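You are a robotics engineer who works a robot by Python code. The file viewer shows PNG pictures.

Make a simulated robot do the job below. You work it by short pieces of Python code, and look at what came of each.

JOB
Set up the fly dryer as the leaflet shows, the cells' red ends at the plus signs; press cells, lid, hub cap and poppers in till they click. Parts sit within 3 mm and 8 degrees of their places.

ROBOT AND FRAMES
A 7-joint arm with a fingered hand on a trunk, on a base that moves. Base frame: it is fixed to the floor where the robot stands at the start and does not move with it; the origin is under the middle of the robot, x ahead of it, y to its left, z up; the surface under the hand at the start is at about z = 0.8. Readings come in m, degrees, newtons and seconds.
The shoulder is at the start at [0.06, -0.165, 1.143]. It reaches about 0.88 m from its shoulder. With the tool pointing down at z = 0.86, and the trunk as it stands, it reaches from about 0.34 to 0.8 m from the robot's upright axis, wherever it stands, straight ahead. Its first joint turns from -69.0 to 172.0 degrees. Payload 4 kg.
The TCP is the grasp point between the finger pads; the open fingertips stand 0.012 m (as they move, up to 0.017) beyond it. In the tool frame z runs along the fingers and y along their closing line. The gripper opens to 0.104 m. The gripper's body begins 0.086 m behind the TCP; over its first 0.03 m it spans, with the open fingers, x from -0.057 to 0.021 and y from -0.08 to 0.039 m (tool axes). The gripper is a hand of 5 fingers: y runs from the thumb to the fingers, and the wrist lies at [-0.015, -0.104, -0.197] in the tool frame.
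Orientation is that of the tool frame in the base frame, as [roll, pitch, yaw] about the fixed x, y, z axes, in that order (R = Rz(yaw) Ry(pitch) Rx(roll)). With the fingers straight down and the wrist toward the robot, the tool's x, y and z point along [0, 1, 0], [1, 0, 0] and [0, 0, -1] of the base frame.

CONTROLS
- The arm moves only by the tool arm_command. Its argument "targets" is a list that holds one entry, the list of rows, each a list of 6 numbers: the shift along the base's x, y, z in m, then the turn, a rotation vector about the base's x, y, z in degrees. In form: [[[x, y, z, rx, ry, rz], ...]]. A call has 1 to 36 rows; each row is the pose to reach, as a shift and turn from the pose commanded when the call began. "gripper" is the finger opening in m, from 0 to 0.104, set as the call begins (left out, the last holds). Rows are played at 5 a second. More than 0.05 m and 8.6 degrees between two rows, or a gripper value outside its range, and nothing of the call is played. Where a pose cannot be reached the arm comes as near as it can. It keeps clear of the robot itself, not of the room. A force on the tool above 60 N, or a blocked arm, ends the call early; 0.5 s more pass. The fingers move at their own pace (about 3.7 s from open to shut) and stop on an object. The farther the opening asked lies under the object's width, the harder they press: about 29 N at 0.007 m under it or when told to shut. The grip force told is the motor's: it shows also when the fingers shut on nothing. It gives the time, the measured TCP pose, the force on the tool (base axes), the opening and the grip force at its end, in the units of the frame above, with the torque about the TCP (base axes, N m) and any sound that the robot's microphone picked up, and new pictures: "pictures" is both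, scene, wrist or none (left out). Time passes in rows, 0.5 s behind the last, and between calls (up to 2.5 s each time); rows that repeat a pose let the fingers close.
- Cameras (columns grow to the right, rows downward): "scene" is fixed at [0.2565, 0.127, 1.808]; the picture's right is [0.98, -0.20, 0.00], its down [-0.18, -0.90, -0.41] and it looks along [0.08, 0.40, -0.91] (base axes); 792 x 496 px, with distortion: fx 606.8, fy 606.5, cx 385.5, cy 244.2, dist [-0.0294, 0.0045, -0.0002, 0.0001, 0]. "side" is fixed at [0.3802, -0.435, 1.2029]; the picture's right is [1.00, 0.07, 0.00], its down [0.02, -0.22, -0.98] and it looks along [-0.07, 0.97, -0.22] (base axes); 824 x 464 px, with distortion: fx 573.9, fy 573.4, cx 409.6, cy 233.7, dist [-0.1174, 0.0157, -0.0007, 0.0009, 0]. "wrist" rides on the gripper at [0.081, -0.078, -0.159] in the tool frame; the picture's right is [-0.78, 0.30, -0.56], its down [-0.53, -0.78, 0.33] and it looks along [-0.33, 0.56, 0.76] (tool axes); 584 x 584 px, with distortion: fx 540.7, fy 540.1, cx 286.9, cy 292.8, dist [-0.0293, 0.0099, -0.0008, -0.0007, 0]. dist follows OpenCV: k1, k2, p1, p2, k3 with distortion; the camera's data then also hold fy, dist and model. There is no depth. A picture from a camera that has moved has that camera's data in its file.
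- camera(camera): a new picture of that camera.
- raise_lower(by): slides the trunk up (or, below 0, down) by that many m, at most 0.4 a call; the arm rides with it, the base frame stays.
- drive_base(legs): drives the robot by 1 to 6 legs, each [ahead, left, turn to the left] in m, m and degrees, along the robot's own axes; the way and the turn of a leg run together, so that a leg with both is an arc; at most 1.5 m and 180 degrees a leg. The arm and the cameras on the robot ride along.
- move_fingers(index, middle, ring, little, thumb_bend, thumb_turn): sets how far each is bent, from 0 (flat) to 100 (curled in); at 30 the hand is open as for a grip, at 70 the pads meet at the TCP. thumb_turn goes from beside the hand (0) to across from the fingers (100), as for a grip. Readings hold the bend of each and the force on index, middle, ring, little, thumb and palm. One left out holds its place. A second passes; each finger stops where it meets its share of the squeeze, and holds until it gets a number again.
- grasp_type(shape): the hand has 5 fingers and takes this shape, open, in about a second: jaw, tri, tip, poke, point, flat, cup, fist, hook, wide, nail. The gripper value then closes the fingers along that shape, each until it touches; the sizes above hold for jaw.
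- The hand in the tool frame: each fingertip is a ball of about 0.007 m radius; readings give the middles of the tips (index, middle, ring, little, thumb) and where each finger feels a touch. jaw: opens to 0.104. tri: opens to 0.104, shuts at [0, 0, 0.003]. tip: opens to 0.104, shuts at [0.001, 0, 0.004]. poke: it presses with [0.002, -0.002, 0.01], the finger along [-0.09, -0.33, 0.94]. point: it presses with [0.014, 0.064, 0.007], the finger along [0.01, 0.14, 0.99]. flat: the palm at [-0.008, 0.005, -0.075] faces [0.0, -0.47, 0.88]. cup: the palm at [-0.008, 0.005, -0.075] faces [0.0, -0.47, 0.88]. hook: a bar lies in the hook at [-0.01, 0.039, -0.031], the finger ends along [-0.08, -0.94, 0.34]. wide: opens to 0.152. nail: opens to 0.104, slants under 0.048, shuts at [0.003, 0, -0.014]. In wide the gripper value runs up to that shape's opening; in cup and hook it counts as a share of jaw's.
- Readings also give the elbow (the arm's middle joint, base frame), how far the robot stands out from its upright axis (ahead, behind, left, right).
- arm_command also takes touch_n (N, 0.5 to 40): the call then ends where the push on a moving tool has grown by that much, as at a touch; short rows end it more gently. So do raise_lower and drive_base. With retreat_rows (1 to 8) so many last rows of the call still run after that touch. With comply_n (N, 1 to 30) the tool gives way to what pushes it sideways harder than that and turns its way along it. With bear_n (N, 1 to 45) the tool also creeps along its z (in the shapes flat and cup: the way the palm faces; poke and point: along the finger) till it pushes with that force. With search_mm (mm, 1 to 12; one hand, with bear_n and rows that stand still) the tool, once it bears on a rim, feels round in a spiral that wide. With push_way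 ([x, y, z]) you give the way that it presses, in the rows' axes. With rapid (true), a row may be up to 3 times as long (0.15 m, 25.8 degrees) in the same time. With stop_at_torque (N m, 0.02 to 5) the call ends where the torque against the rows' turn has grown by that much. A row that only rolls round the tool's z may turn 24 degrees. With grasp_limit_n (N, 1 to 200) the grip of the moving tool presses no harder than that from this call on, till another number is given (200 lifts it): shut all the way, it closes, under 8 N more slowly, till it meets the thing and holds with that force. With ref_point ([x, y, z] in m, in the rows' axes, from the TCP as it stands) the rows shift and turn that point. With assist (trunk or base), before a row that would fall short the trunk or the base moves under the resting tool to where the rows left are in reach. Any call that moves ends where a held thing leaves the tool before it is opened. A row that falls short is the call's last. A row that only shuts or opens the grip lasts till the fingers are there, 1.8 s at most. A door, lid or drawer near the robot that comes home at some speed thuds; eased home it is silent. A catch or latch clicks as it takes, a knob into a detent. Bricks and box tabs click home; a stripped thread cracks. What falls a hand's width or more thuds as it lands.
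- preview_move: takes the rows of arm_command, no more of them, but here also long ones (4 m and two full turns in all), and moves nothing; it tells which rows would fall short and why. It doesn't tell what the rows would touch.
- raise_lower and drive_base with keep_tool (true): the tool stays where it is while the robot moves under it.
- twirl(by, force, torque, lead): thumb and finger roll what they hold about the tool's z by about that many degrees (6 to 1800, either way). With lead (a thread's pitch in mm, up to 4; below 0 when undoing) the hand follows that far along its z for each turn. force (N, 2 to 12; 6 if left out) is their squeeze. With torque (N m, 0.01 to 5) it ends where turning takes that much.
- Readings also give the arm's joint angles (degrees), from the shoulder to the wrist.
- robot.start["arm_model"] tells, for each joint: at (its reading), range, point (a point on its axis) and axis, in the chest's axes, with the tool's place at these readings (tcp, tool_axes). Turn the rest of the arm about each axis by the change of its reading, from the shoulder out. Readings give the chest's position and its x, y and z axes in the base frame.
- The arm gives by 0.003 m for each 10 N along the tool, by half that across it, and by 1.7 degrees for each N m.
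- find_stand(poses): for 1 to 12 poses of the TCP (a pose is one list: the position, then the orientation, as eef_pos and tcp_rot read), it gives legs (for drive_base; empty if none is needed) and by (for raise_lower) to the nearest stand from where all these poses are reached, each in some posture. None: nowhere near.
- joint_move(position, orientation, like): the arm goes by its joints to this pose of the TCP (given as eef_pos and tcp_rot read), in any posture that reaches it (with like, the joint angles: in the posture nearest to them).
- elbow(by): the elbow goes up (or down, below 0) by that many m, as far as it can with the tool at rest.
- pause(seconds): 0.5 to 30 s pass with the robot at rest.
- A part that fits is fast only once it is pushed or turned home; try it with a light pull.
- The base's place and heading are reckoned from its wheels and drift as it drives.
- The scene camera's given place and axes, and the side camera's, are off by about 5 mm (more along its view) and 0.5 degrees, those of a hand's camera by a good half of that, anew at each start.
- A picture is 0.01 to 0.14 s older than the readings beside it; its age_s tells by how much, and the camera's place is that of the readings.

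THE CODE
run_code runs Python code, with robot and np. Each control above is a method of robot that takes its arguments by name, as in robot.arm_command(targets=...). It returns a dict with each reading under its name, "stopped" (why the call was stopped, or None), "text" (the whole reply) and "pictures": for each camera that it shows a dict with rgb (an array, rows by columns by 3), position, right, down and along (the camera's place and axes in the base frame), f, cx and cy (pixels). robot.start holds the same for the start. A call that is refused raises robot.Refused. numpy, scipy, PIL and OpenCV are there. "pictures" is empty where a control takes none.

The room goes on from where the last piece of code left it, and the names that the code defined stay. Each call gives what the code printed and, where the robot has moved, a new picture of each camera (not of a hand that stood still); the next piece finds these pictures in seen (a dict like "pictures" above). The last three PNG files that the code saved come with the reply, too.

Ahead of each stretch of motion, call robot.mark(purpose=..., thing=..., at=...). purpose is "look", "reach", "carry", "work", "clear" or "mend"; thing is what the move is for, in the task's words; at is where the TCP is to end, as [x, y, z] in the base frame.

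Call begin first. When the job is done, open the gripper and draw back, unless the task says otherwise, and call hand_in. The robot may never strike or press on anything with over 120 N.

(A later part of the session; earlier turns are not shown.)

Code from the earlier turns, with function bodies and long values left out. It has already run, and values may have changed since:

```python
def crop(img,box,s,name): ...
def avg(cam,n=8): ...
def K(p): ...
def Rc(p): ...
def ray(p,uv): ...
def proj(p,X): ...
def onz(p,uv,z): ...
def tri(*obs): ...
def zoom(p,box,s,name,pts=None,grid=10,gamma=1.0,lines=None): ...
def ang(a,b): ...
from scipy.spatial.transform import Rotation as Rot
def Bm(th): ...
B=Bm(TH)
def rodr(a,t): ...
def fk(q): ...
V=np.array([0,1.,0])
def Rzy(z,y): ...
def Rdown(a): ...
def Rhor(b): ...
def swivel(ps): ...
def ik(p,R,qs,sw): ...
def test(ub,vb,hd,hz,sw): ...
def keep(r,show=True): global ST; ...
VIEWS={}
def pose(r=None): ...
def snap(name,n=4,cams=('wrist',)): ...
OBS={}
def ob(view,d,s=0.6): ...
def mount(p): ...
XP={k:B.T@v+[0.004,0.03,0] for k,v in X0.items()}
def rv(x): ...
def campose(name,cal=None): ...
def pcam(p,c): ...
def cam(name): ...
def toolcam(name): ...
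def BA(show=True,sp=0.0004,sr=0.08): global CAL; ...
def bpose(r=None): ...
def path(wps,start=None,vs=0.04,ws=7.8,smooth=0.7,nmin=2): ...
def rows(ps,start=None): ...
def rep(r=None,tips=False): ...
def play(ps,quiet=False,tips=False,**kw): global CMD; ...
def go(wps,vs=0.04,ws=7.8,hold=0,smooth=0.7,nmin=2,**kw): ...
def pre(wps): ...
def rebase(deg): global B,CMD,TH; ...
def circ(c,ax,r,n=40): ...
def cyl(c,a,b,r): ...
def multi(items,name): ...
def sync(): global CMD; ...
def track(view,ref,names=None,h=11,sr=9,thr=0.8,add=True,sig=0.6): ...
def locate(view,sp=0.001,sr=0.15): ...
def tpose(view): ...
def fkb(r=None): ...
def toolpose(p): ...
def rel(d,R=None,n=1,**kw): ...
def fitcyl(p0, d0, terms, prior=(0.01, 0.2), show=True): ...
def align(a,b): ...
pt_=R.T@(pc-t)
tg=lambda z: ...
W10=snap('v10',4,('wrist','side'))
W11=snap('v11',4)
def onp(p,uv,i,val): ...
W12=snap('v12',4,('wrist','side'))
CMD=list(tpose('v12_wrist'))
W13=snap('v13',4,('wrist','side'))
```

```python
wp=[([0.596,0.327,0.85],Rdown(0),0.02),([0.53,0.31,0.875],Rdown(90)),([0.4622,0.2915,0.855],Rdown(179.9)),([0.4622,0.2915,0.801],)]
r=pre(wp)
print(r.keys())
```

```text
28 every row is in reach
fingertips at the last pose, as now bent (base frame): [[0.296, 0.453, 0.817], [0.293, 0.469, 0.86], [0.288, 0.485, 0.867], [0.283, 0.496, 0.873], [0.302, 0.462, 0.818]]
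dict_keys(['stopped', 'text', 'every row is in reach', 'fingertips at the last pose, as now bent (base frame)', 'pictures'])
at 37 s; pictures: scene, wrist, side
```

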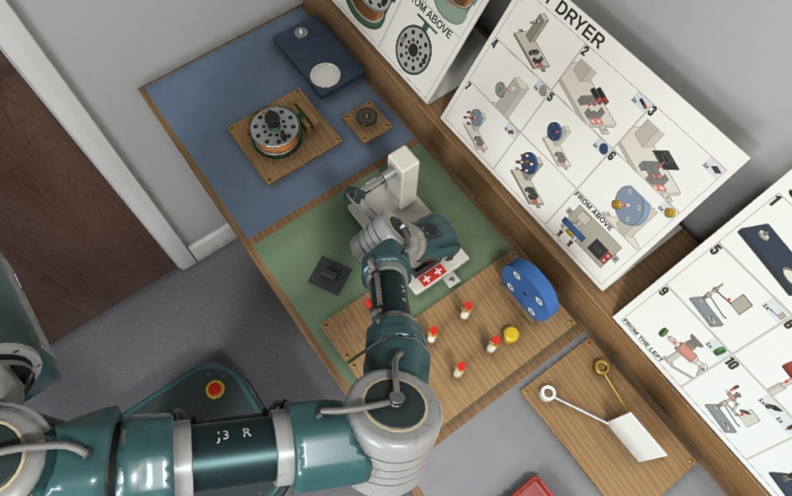

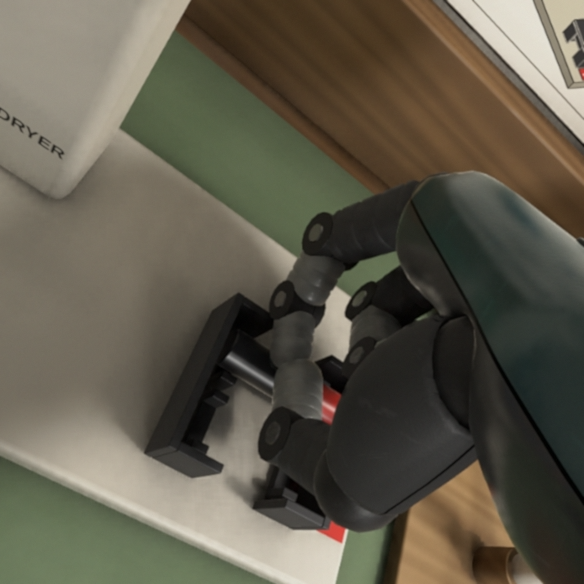

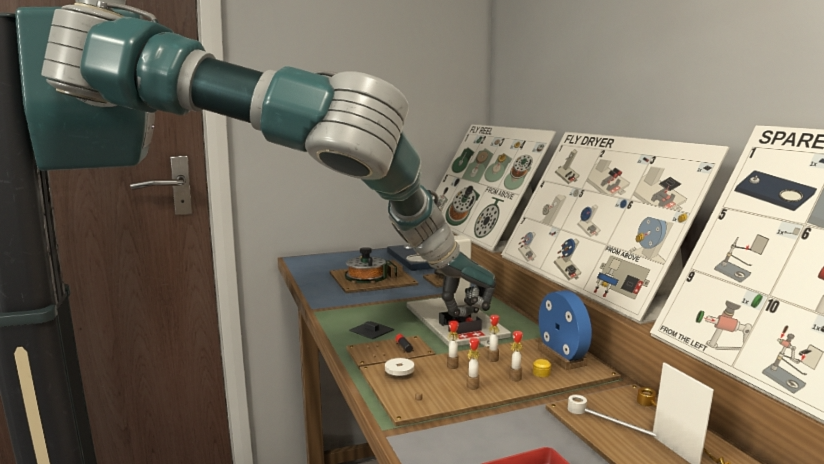

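```python
robot.mark(purpose='reach',thing='second cell',at=(B@[0.4622,0.2915,0.801]).tolist())
wp=[([0.596,0.327,0.85],Rdown(0),0.02),([0.53,0.31,0.87],Rdown(90)),([0.4622,0.2915,0.845],Rdown(172)),([0.4622,0.2915,0.826],Rdown(179.9),0.015)]
go(wp,gripper=0.022,grasp_limit_n=5,tips=True)
W14=snap('v14',6,('wrist','side','scene'))
c=cam('v14_wrist')
zoom(W14,(0,0,584,584),2.3,'a.png',grid=20,gamma=0.8,pts=proj(c,list(XP.values())),lines=cyl(c,[0.4632,0.3122,0.815],[0.4632,0.2645,0.815],0.007))
```

```text
t 42.4 p [0.463  0.2913 0.8267] dev mm [ 0.8 -0.2  0.7] deg [ 0.   -0.2   0.55] F [0.4 0.4 0.6] T [ 0.   -0.01  0.  ]
   gap 0.0227 grip 0.0 nail ff [0.0, 0.0, 0.0, 0.1, 0.0, 0.0] q [74.0, 22.2, -107.4, 64.3, 110.7, -90.6, -141.3] elb [0.35 0.12 1.17] base [-0.1888, 0.3556, 24.9] 1.2692
   bend [72.0, 93.0, 95.0, 96.0, 50.0, 100.0] tips [[0.0016, 0.018, -0.0134], [-0.0091, -0.0031, -0.0476], [-0.0249, -0.0065, -0.0552], [-0.0354, -0.0079, -0.0607], [0.0019, -0.0193, -0.0145]]
   >> joints allow a turn about the tool's z of: [110.0, -50.0]
at 42 s; pictures: scene, wrist, side, a.png
```

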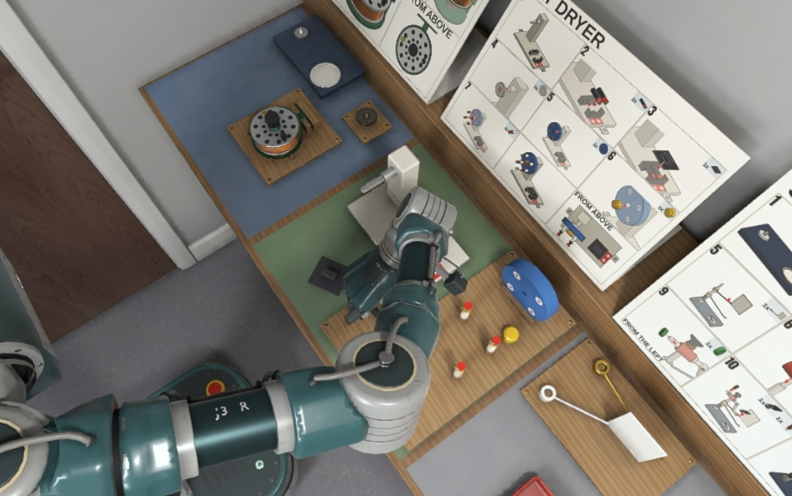

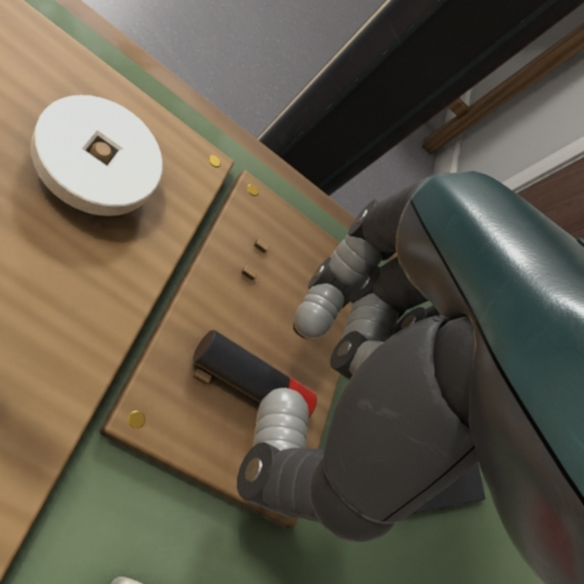

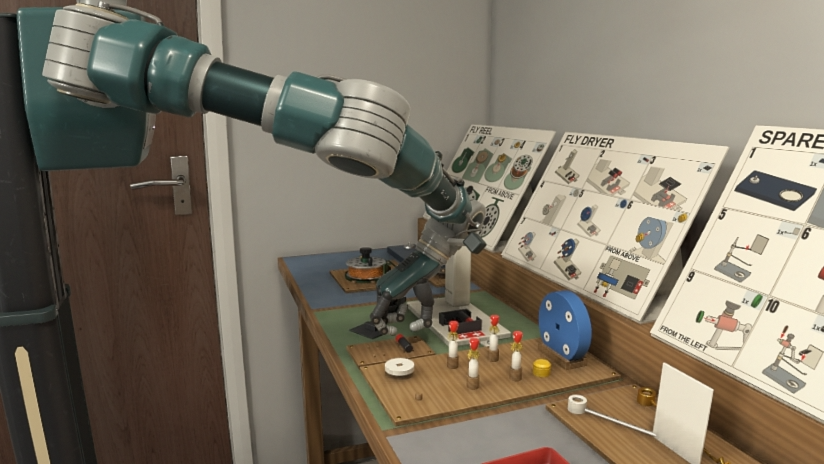

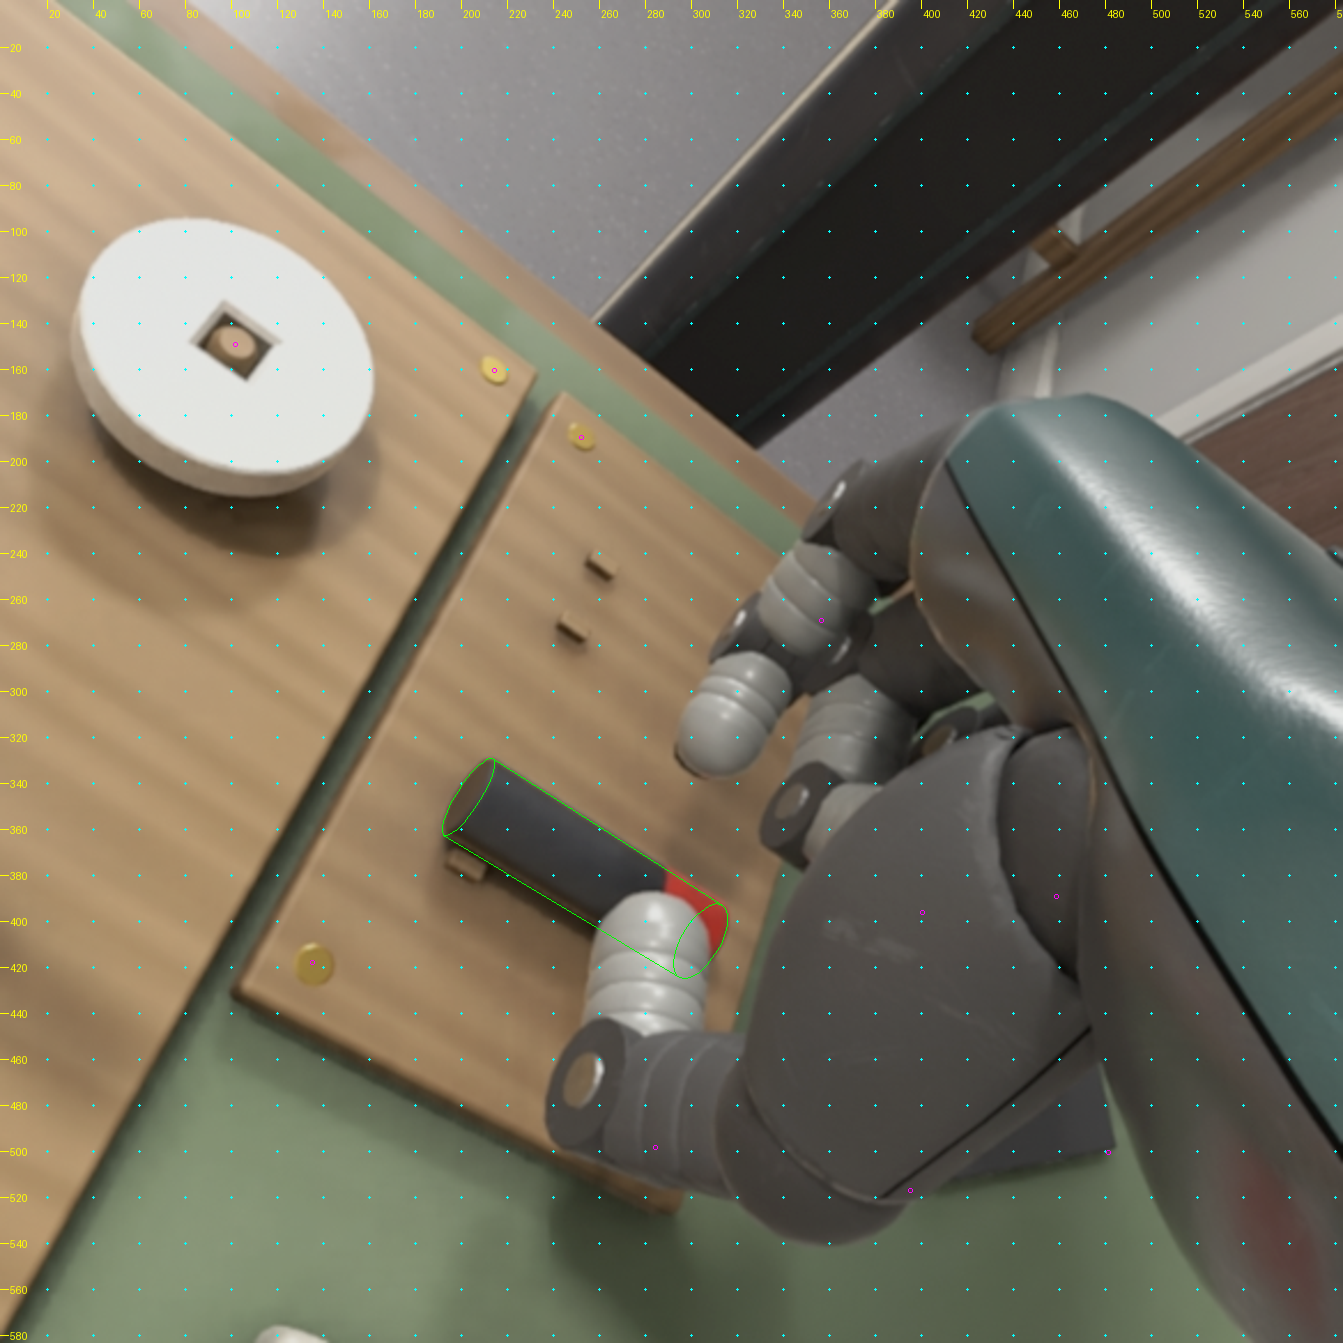

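```python
ob('v14_wrist',{'s3':(135.8,418.7),'s4':(252,188.9),'b1':(214,160),'washer':(101.9,147.8)},0.7)
locate('v14_wrist');CMD=list(tpose('v14_wrist'))
go([([0.4626,0.2913,0.815],Rdown(180),0.008),([0.4626,0.2913,0.7985],)],vs=0.005,touch_n=3,tips=True)
```

```text
v14_wrist true-read [-0.18  0.16 -0.65  0.04  0.03 -0.07] n 4 rms 0.51
t 44.5 p [0.463  0.2917 0.8011] dev mm [0.4 0.4 2.6] deg [-0.   -0.   -0.15] F [-0.   0.1  0.4] T [-0.02 -0.02  0.02]
   gap 0.0231 grip 0.0 nail ff [0.6, 0.1, 0.0, 0.0, 0.1, 0.0] q [71.7, 20.4, -108.5, 60.0, 110.7, -88.9, -143.5] elb [0.35 0.13 1.16] base [-0.1888, 0.3556, 24.9] 1.269
   bend [72.0, 93.0, 95.0, 96.0, 50.0, 100.0] tips [[0.0024, 0.0186, -0.0144], [-0.0091, -0.0031, -0.0476], [-0.0249, -0.0065, -0.0552], [-0.0354, -0.0079, -0.0607], [0.0019, -0.0193, -0.0145]]
   >> touch: [[0.0056, 0.0137, -0.0066], -, -, -, -]
   >> joints allow a turn about the tool's z of: [110.0, -40.0]
   >> stopped in row 7: the force on the tool changed by as much as was asked; the commanded pose now lies on the row's line, as far along as the tool got
STOPPED stopped in row 7: the force on the tool changed by as much as was asked; the commanded pose now lies on the row's line, as far along as the tool got
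at 45 s; pictures: scene, wrist, side
```

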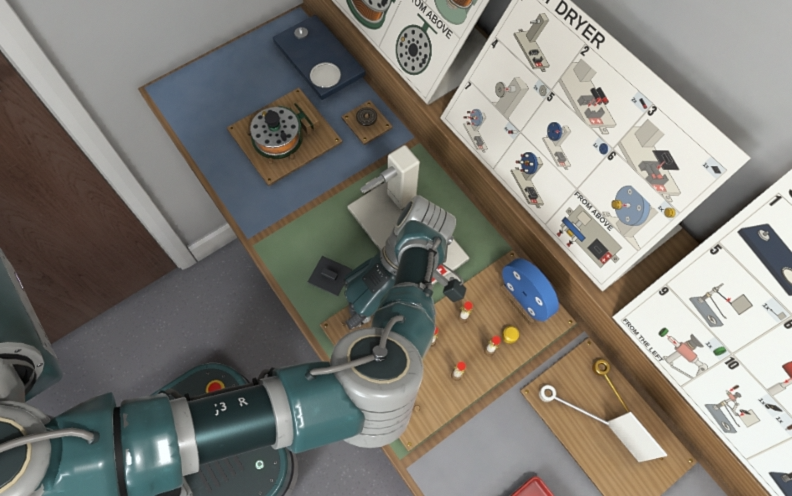

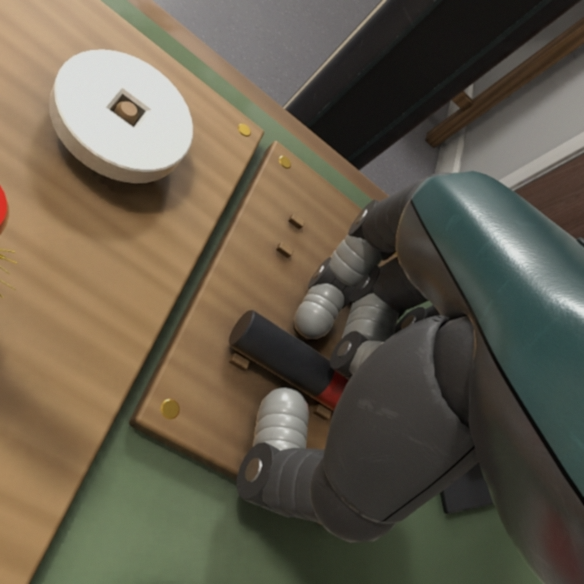

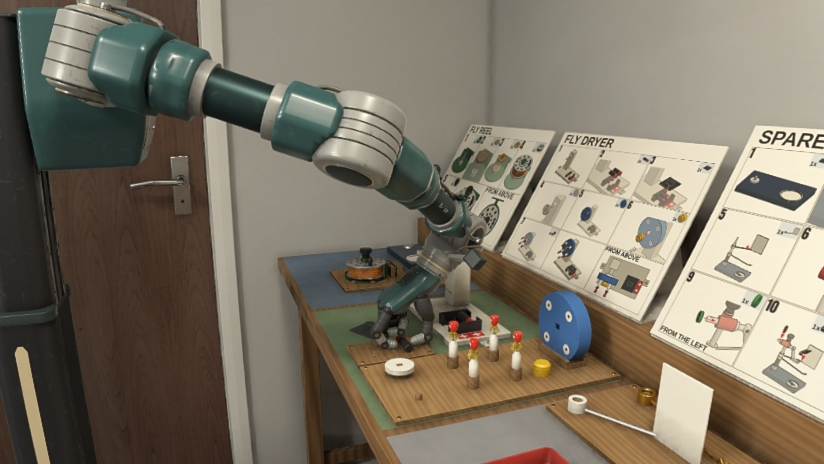

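```python
import ast,re
def touches(r=None):
    r=r or ST
    for l in r['text'].split('\n'):
        if l.startswith('touch:'): return [None if t is None else np.array(t) for t in ast.literal_eval(re.sub(r'-(?=[,\]])','None',l[6:].strip()))]
    return [None]*5
W15=snap('v15',6)
track('v15_wrist','v14_wrist');locate('v15_wrist');CMD=list(tpose('v15_wrist'));print(CMD[0])
rel([0,0,0.0002],n=5,gripper=0.0,grasp_limit_n=5,tips=True)
tc=touches();print(np.linalg.norm(tc[0]-tc[4]))
def Ry(d): return Rot.from_rotvec([0,d,0],degrees=True).as_matrix()
def Rx(d): return Rot.from_rotvec([d,0,0],degrees=True).as_matrix()
def Rz(d): return Rot.from_rotvec([0,0,d],degrees=True).as_matrix()
if np.linalg.norm(tc[0]-tc[4])>0.0122 and ST['finger_gap']>0.008:
    Rt=Ry(-14)@Rdown(0);pt_=np.array([0.0032,-0.0013,-0.0143]);tg=lambda z:np.array([0.571,0.329,z])-Rt@pt_
    robot.mark(purpose='carry',thing='second cell',at=(B@tg(0.829)).tolist())
    go([(CMD[0]+[0,0,0.02],None,0.008),(CMD[0]+[0.003,0.002,0.045],Rdown(160),0.02),([0.51,0.31,0.855],Rdown(85)),(tg(0.866),Ry(-10)@Rdown(10)),(tg(0.849),Rt,0.012)],vs=0.03,tips=True)
    W16=snap('v16',6,('wrist','side'))
    track('v16_wrist','v9_wrist',names=['hBL','hFLb','hFLib','hFRib','c3','hBLi'],add=False)
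    multi([(W16,(150,200,390,480),3.8,dict(grid=20,gamma=0.5,pts=proj(cam('v16_wrist'),list(XP.values())))),(VIEWS['v16_side'],(425,290,485,340),8,dict(gamma=0.6))],'a.png')
```

```text
s3 [1.  0.8] 0.97; s4 [ 0.9 -0.5] 0.94; b1 [ 1.1 -0.3] 0.95; washer [ 2.  -1.4] 0.98; 
v15_wrist true-read [-0.25 -0.14 -0.77  0.1   0.02  0.04] n 4 rms 0.62
[0.4625 0.2913 0.8008]
t 46.3 p [0.4631 0.2916 0.8009] dev mm [ 0.6  0.3 -0.1] deg [-0.05  0.04 -0.  ] F [-0.4  1.6  0.8] T [-0.03 -0.02  0.  ]
   gap 0.0101 grip 5.2 nail ff [4.8, 0.1, 0.0, 0.0, 3.9, 0.1] q [71.7, 20.3, -108.5, 59.9, 110.7, -88.9, -143.6] elb [0.35 0.13 1.16] base [-0.1888, 0.3556, 24.9] 1.2691
   bend [74.0, 99.0, 100.0, 100.0, 50.0, 100.0] tips [[0.0032, 0.0109, -0.0137], [-0.0092, -0.0027, -0.0568], [-0.0246, -0.0063, -0.0633], [-0.0353, -0.0083, -0.0682], [0.0036, -0.0143, -0.0145]]
   >> mean force: [-0.3, -0.27, 0.79]
   >> touch: [[0.004, 0.008, -0.0126], -, -, -, [0.0025, -0.0076, -0.0136]]
   >> joints allow a turn about the tool's z of: [110.0, -50.0]
0.015703821191035004
t 52.3 p [0.5766 0.3235 0.8354] dev mm [ 0.8 -2.3 -0. ] deg [ 0.5   0.1  -0.05] F [ 0.6 -0.2 -1.1] T [ 0.   -0.01 -0.02]
   gap 0.01 grip 4.6 nail ff [3.9, 0.1, 0.1, 0.1, 4.0, 0.1] q [50.4, 36.5, -83.4, 95.9, 3.9, -59.2, 82.8] elb [0.26 0.05 1.09] base [-0.1888, 0.3556, 24.9] 1.2687
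   bend [74.0, 100.0, 100.0, 100.0, 50.0, 100.0] tips [[0.0032, 0.0109, -0.0137], [-0.0091, -0.0014, -0.0563], [-0.0256, -0.005, -0.0635], [-0.0372, -0.0055, -0.0688], [0.0036, -0.0143, -0.0145]]
   >> touch: [[0.0038, 0.0063, -0.0126], -, -, -, [0.0028, -0.008, -0.0136]]
   >> joints allow a turn about the tool's z of: [160.0, -70.0]
hBL [3.8 1.2] 0.98; c3 [-3.5  6. ] 0.80;
at 52 s; pictures: scene, wrist, side, a.png
```

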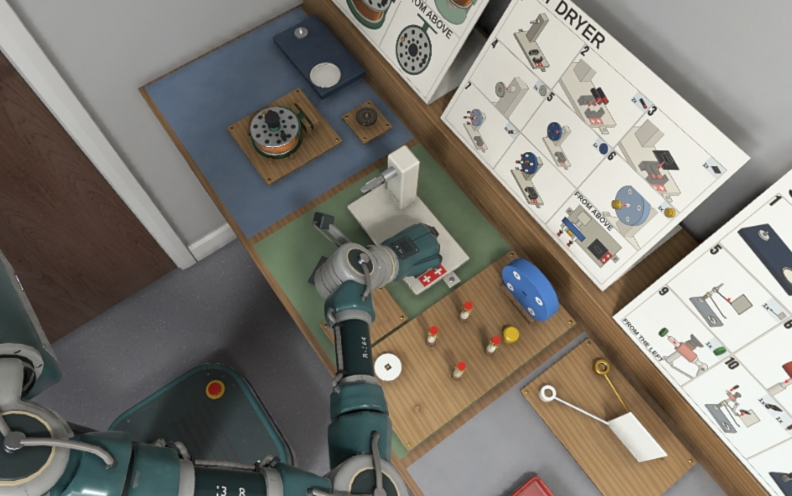

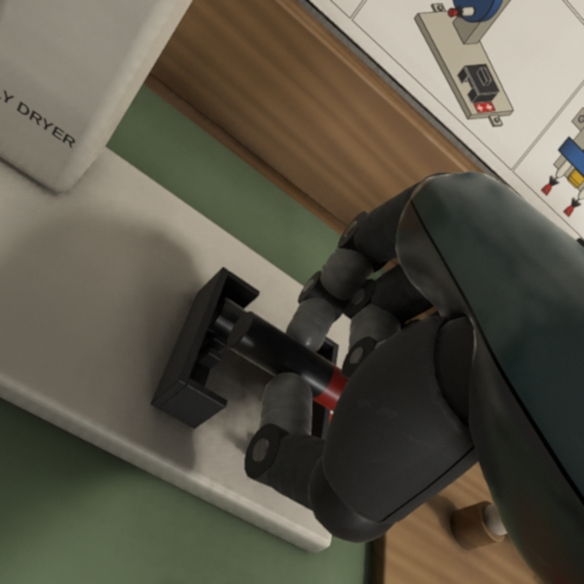

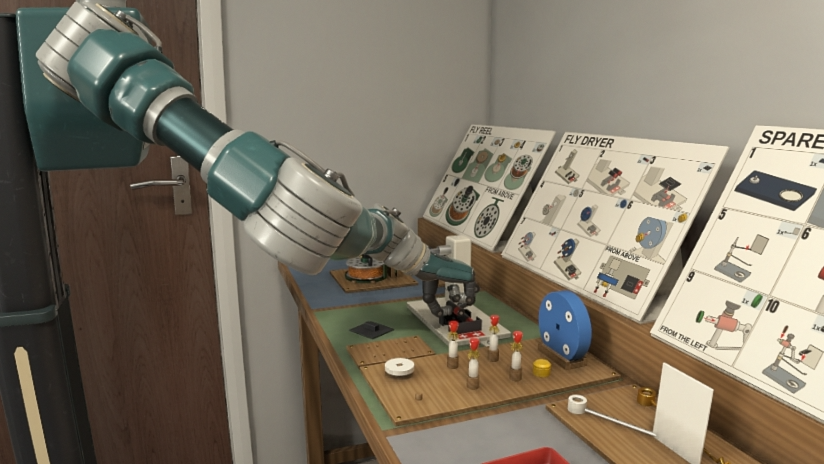

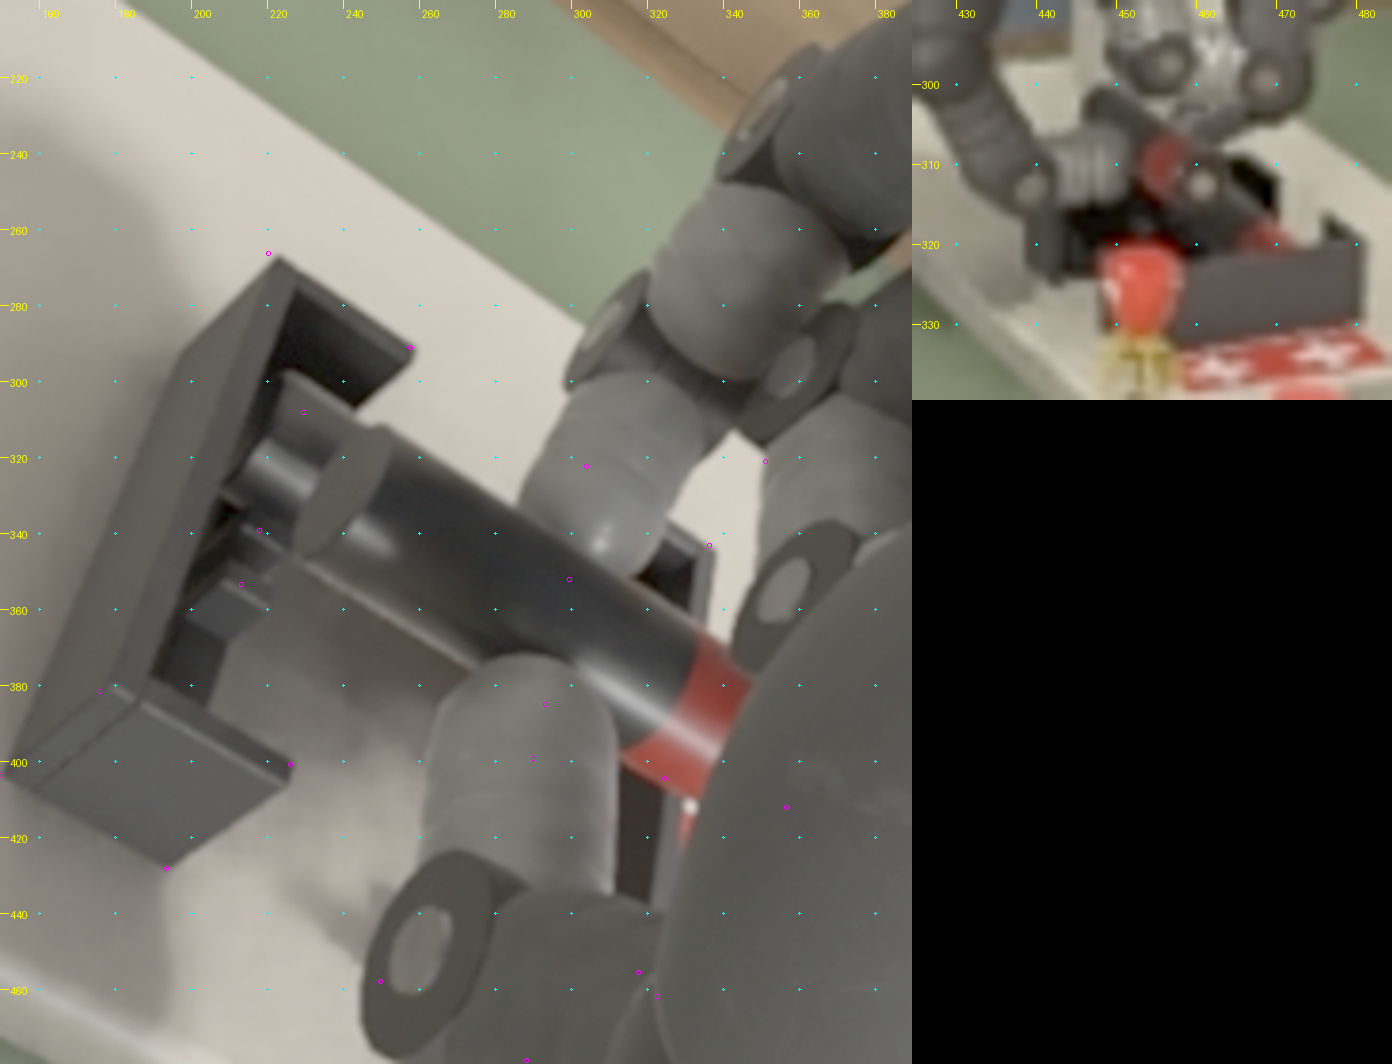

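```python
ob('v16_wrist',{'hBL':(223,266.8),'hBLi':(259.4,291.3),'hBR':(338.6,344),'hFLib':(194.4,428.4),'hFLb':(150.6,403.6)},0.9);locate('v16_wrist')
c=cam('v16_wrist');cd=cam('v16_side');t,R=tpose('v16_wrist');print(t)
T=[('sil',c,uv,0.007) for uv in [(252,312),(284,332),(330,362),(232,349),(270,374),(330,408.3)]]+[('pt',c,(239.5,329),0.024),('pt',cd,(460.8,312.6),-0.026),('X',t+R@[0.0033,-0.0006,-0.0131],None,0.0006)]
pc,dc=fitcyl(t+R@[0.0026,-0.0014,-0.0142],V,T)
print('in tool',R.T@(pc-t),R.T@dc)
zoom(W16,(400,0,584,230),5,'a.png',grid=0)
```

```text
v16_wrist true-read [ 0.17  0.53 -0.47 -0.02  0.03  0.12] n 5 rms 0.54
[0.5765 0.3245 0.8356]
fit [0.5728 0.3267 0.8483] dir [ 0.028   0.9988 -0.0392] sd [0.37 0.45 0.38 2.   1.01] res [-0.3  0.2 -0.6 -0.9  1.4 -1.  -0.1  0.  -0.1  0.1 -0.  -0.  -0.1  0.  -0. ]
in tool [ 0.0022 -0.0006 -0.0132] [0.9985 0.0145 0.0531]
at 52 s; pictures: a.png
```

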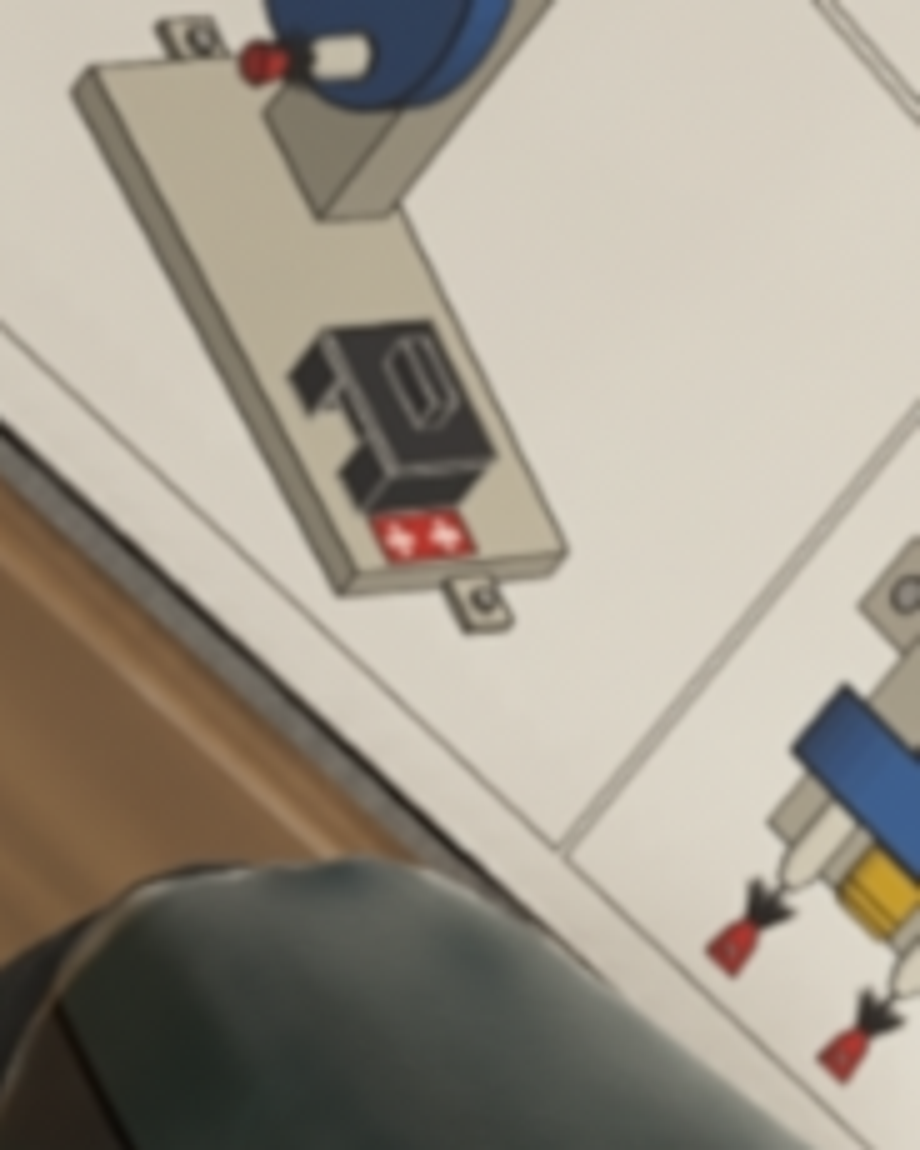

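```python
CMD=[t,R];pt_=R.T@(pc-t);dcu=dc*[0.6,1,1];dcu/=np.linalg.norm(dcu);Rn=align(dcu,V)@R
tg=lambda z:np.array([0.5709,0.329,z])-Rn@pt_
go([(tg(0.839),Rn),(tg(0.826),Rn)],vs=0.004,touch_n=2.5,tips=True)
print('cell',bpose()[0]+Rn@pt_)
W17=snap('v17',4,('wrist','side'))
track('v17_wrist','v16_wrist',names=['hBL','hFLb','hFLib','hBLi']);locate('v17_wrist');t,R=tpose('v17_wrist');print(t+R@pt_)
multi([(W17,(150,240,390,480),3.4,dict(grid=20,gamma=0.5)),(VIEWS['v17_side'],(425,295,485,345),9,dict(gamma=0.6))],'a.png')
```

```text
t 54.5 p [0.5739 0.3247 0.8168] dev mm [-0.7 -2.7  3.5] deg [-0.35 -0.3   0.24] F [ 0.1 -0.6 -0.3] T [0.04 0.01 0.03]
   gap 0.0099 grip 4.8 nail ff [5.4, 0.0, 0.1, 0.0, 4.1, 0.0] q [48.1, 36.4, -82.9, 93.6, 1.6, -54.4, 84.2] elb [0.25 0.05 1.08] base [-0.1888, 0.3556, 24.9] 1.2686
   bend [74.0, 100.0, 100.0, 100.0, 50.0, 100.0] tips [[0.0032, 0.0109, -0.0137], [-0.0091, -0.0014, -0.0563], [-0.0256, -0.005, -0.0635], [-0.0372, -0.0055, -0.0688], [0.0036, -0.0143, -0.0145]]
   >> touch: [[0.004, 0.0081, -0.013], -, -, -, [0.0031, -0.0081, -0.0134]]
   >> joints allow a turn about the tool's z of: [160.0, -350.0]
   >> stopped in row 8: the force on the tool changed by as much as was asked; the commanded pose now lies on the row's line, as far along as the tool got
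STOPPED stopped in row 8: the force on the tool changed by as much as was asked; the commanded pose now lies on the row's line, as far along as the tool got
cell [0.5702 0.3263 0.8295]
hBL [3.4 1.1] 0.99; hBLi [2.4 0.7] 0.99; hFLb [2.3 1.5] 1.00; 
v17_wrist true-read [ 0.39  0.82 -0.57 -0.02  0.03  0.03] n 3 rms 0.72
[0.5703 0.3281 0.8291]
at 55 s; pictures: scene, wrist, side, a.png
```

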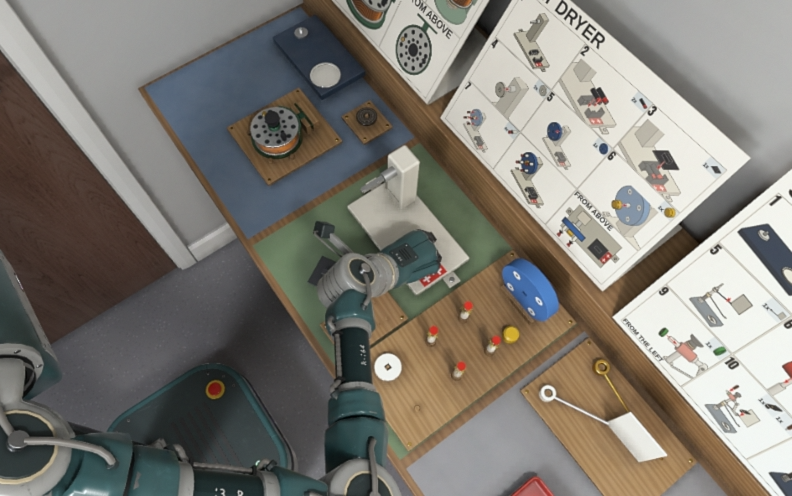

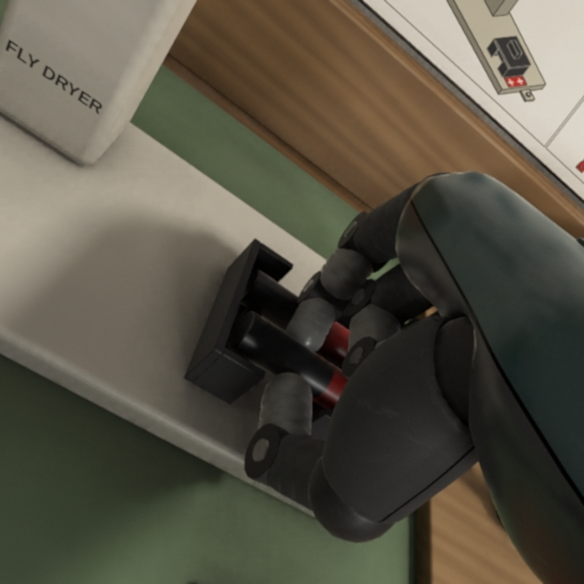

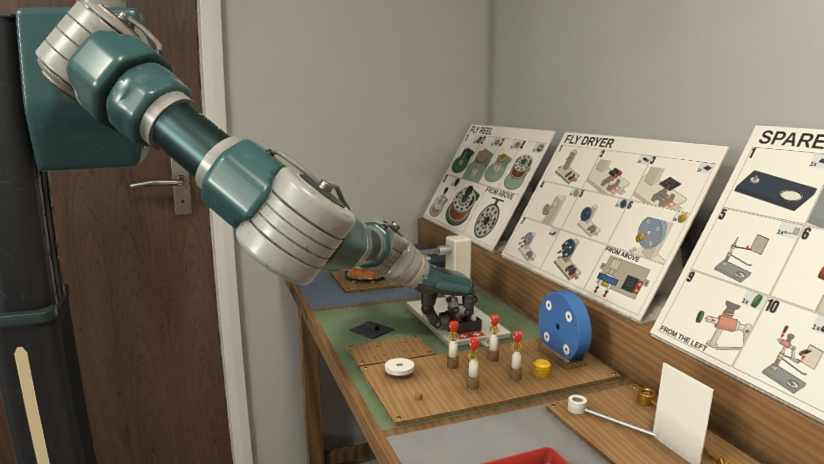

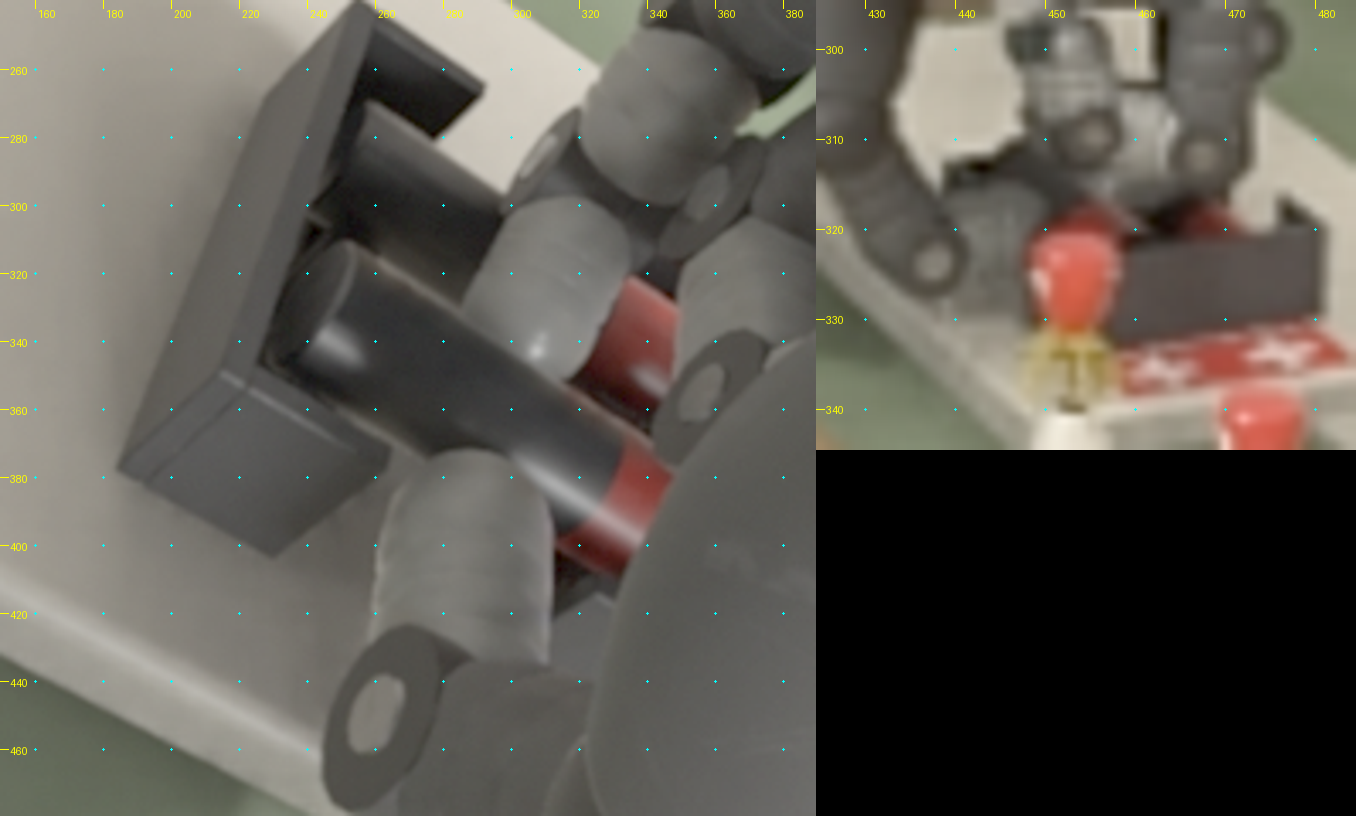

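```python
CMD=[t,R]
robot.mark(purpose='work',thing='second cell',at=(B@[0.5725,0.327,0.822]).tolist())
rel([0.0004,0.0005,0.0],n=3,gripper=0.019,tips=True)
go([(CMD[0]-0.008*R[:,2],None,0.006),([0.572,0.327,0.834],Rdown(0))],vs=0.01,quiet=True)
rel([0,0,0],n=3,gripper=0.002,tips=True)
W18=snap('v18',4,('wrist','side'))
track('v18_wrist','v12_wrist',names=['hBL','hFLb','hFLib','hFRib']);locate('v18_wrist');c=cam('v18_wrist')
multi([(W18,(130,220,370,460),3.4,dict(grid=20,gamma=0.5,lines=cyl(c,[0.571,0.305,0.828],[0.571,0.353,0.828],0.007)+cyl(c,[0.595,0.305,0.8235],[0.595,0.353,0.8235],0.007))),(VIEWS['v18_side'],(425,295,485,345),9,dict(gamma=0.6))],'a.png')
```

```text
t 55.9 p [0.573  0.3275 0.8166] dev mm [-1.5  0.5  0.3] deg [-0.06 -0.09  0.04] F [-2.9  0.7  1.5] T [ 0.02 -0.05  0.01]
   gap 0.0194 grip 0.0 nail ff [2.5, 0.1, 0.0, 0.0, 0.0, 0.0] q [48.0, 36.2, -82.9, 93.4, 1.5, -54.3, 84.2] elb [0.25 0.05 1.08] base [-0.1888, 0.3556, 24.9] 1.2684
   bend [73.0, 100.0, 100.0, 100.0, 50.0, 100.0] tips [[0.0031, 0.0149, -0.0149], [-0.0091, -0.0014, -0.0563], [-0.0256, -0.005, -0.0635], [-0.0372, -0.0055, -0.0688], [0.0032, -0.0182, -0.0148]]
   >> mean force: [-1.77, 0.05, 1.34]
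   >> touch: [[0.0039, 0.0207, -0.0076], -, -, -, -]
   >> joints allow a turn about the tool's z of: [160.0, -350.0]
t 59.3 p [0.5726 0.3273 0.8327] dev mm [ 0.6  0.3 -1.3] deg [ 0.1  -0.   -0.05] F [0.1 0.5 0.5] T [0.04 0.03 0.  ]
   gap 0.0 grip 3.1 nail ff [0.0, 0.0, 0.0, 0.1, 0.0, 0.0] q [55.8, 33.9, -82.9, 90.9, 25.8, -61.5, 70.4] elb [0.28 0.06 1.1 ] base [-0.1888, 0.3556, 24.9] 1.2686
   bend [76.0, 96.0, 97.0, 99.0, 50.0, 100.0] tips [[0.0043, 0.0034, -0.0141], [-0.0083, -0.004, -0.0508], [-0.024, -0.0076, -0.0585], [-0.0359, -0.0082, -0.0644], [0.0019, -0.007, -0.0154]]
   >> mean force: [-0.03, 0.08, 0.11]
   >> joints allow a turn about the tool's z of: [130.0, -40.0]
hBL [ 2.6 -0.4] 0.98; hFLib [ 2.8 -1. ] 0.93; 
v18_wrist true-read [-0.71  0.77 -0.23 -0.    0.    0.01] n 2 rms 0.15
at 59 s; pictures: scene, wrist, side, a.png
```

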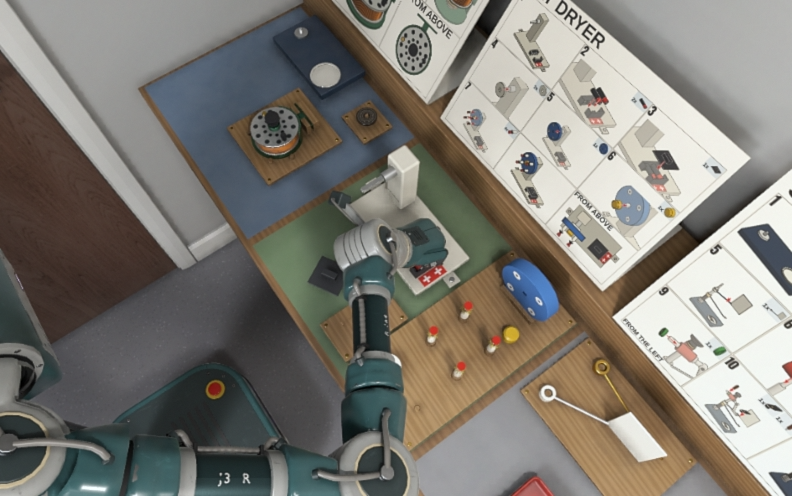

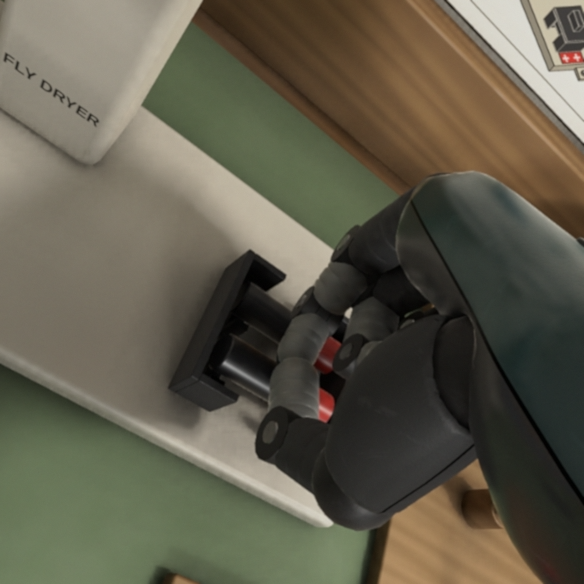

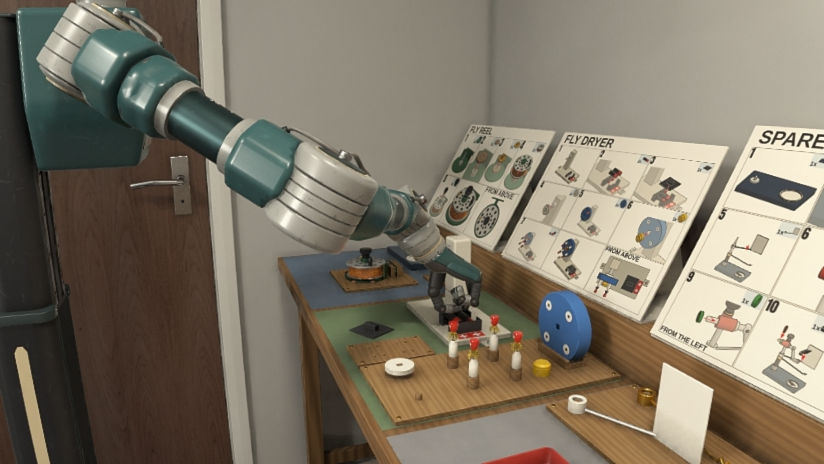

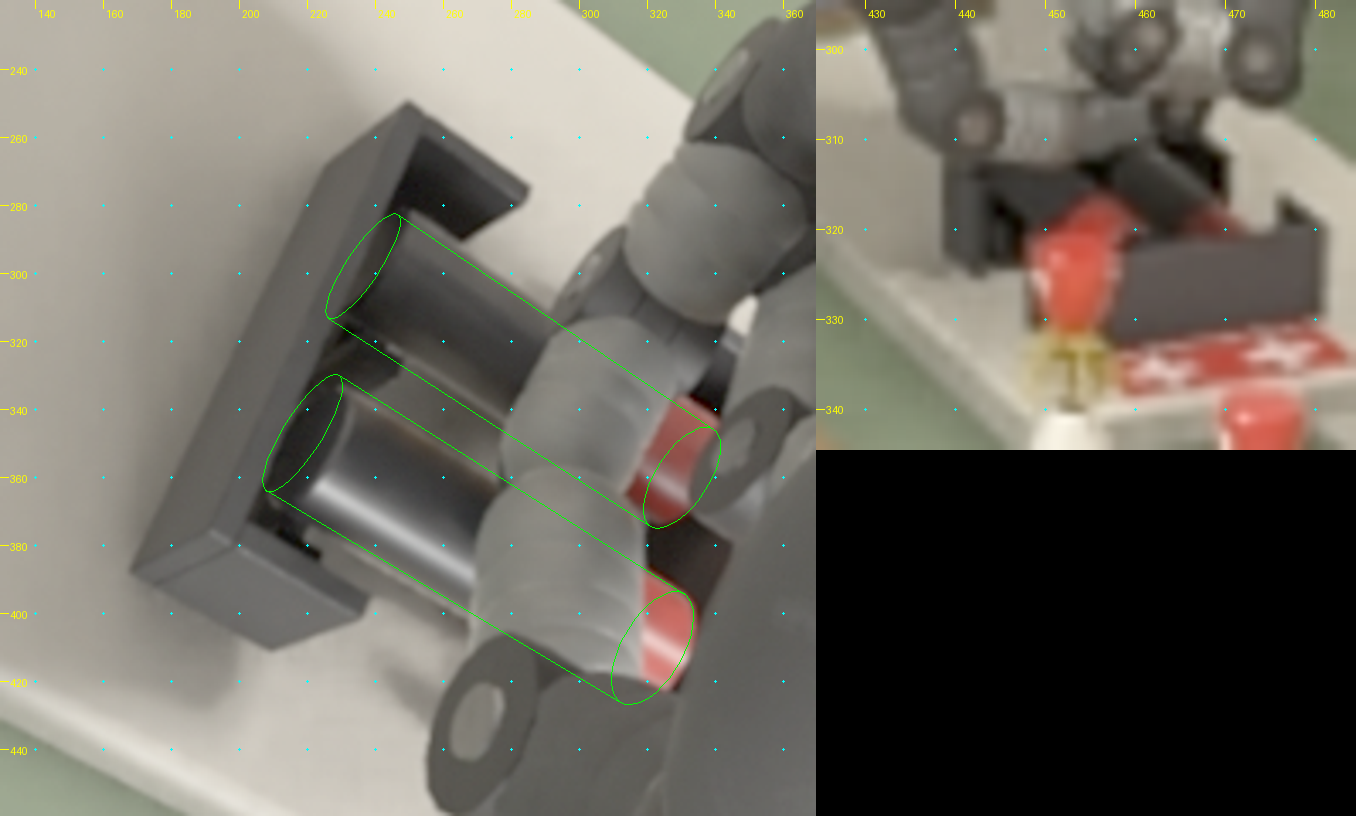

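```python
CMD=list(tpose('v18_wrist'));print(CMD[0])
go([([0.5728,0.3262,0.8305],Rdown(0)),([0.5728,0.3262,0.817],)],vs=0.002,touch_n=18,tips=True)
```

```text
[0.5719 0.3284 0.8332]
t 61.4 p [0.5745 0.326  0.8229] dev mm [ 1.7 -0.2  5.9] deg [-0.   -0.1  -0.05] F [ 0.5 -0.3  8.7] T [ 0.03 -0.04 -0.03]
   gap 0.0 grip 4.3 nail ff [2.9, 0.0, 0.1, 0.0, 0.0, 0.1] q [54.9, 33.3, -82.9, 88.9, 25.0, -60.0, 70.1] elb [0.29 0.06 1.1 ] base [-0.1888, 0.3556, 24.9] 1.2687
   bend [76.0, 100.0, 100.0, 100.0, 50.0, 100.0] tips [[0.0052, 0.005, -0.0137], [-0.0082, -0.0022, -0.0575], [-0.0251, -0.0047, -0.0638], [-0.0358, -0.006, -0.0693], [0.0019, -0.007, -0.0154]]
   >> touch: [[0.0046, 0.0213, -0.009], -, -, -, -]
   >> joints allow a turn about the tool's z of: [120.0, -40.0]
   >> heard: snap
at 61 s; pictures: scene, wrist, side
```

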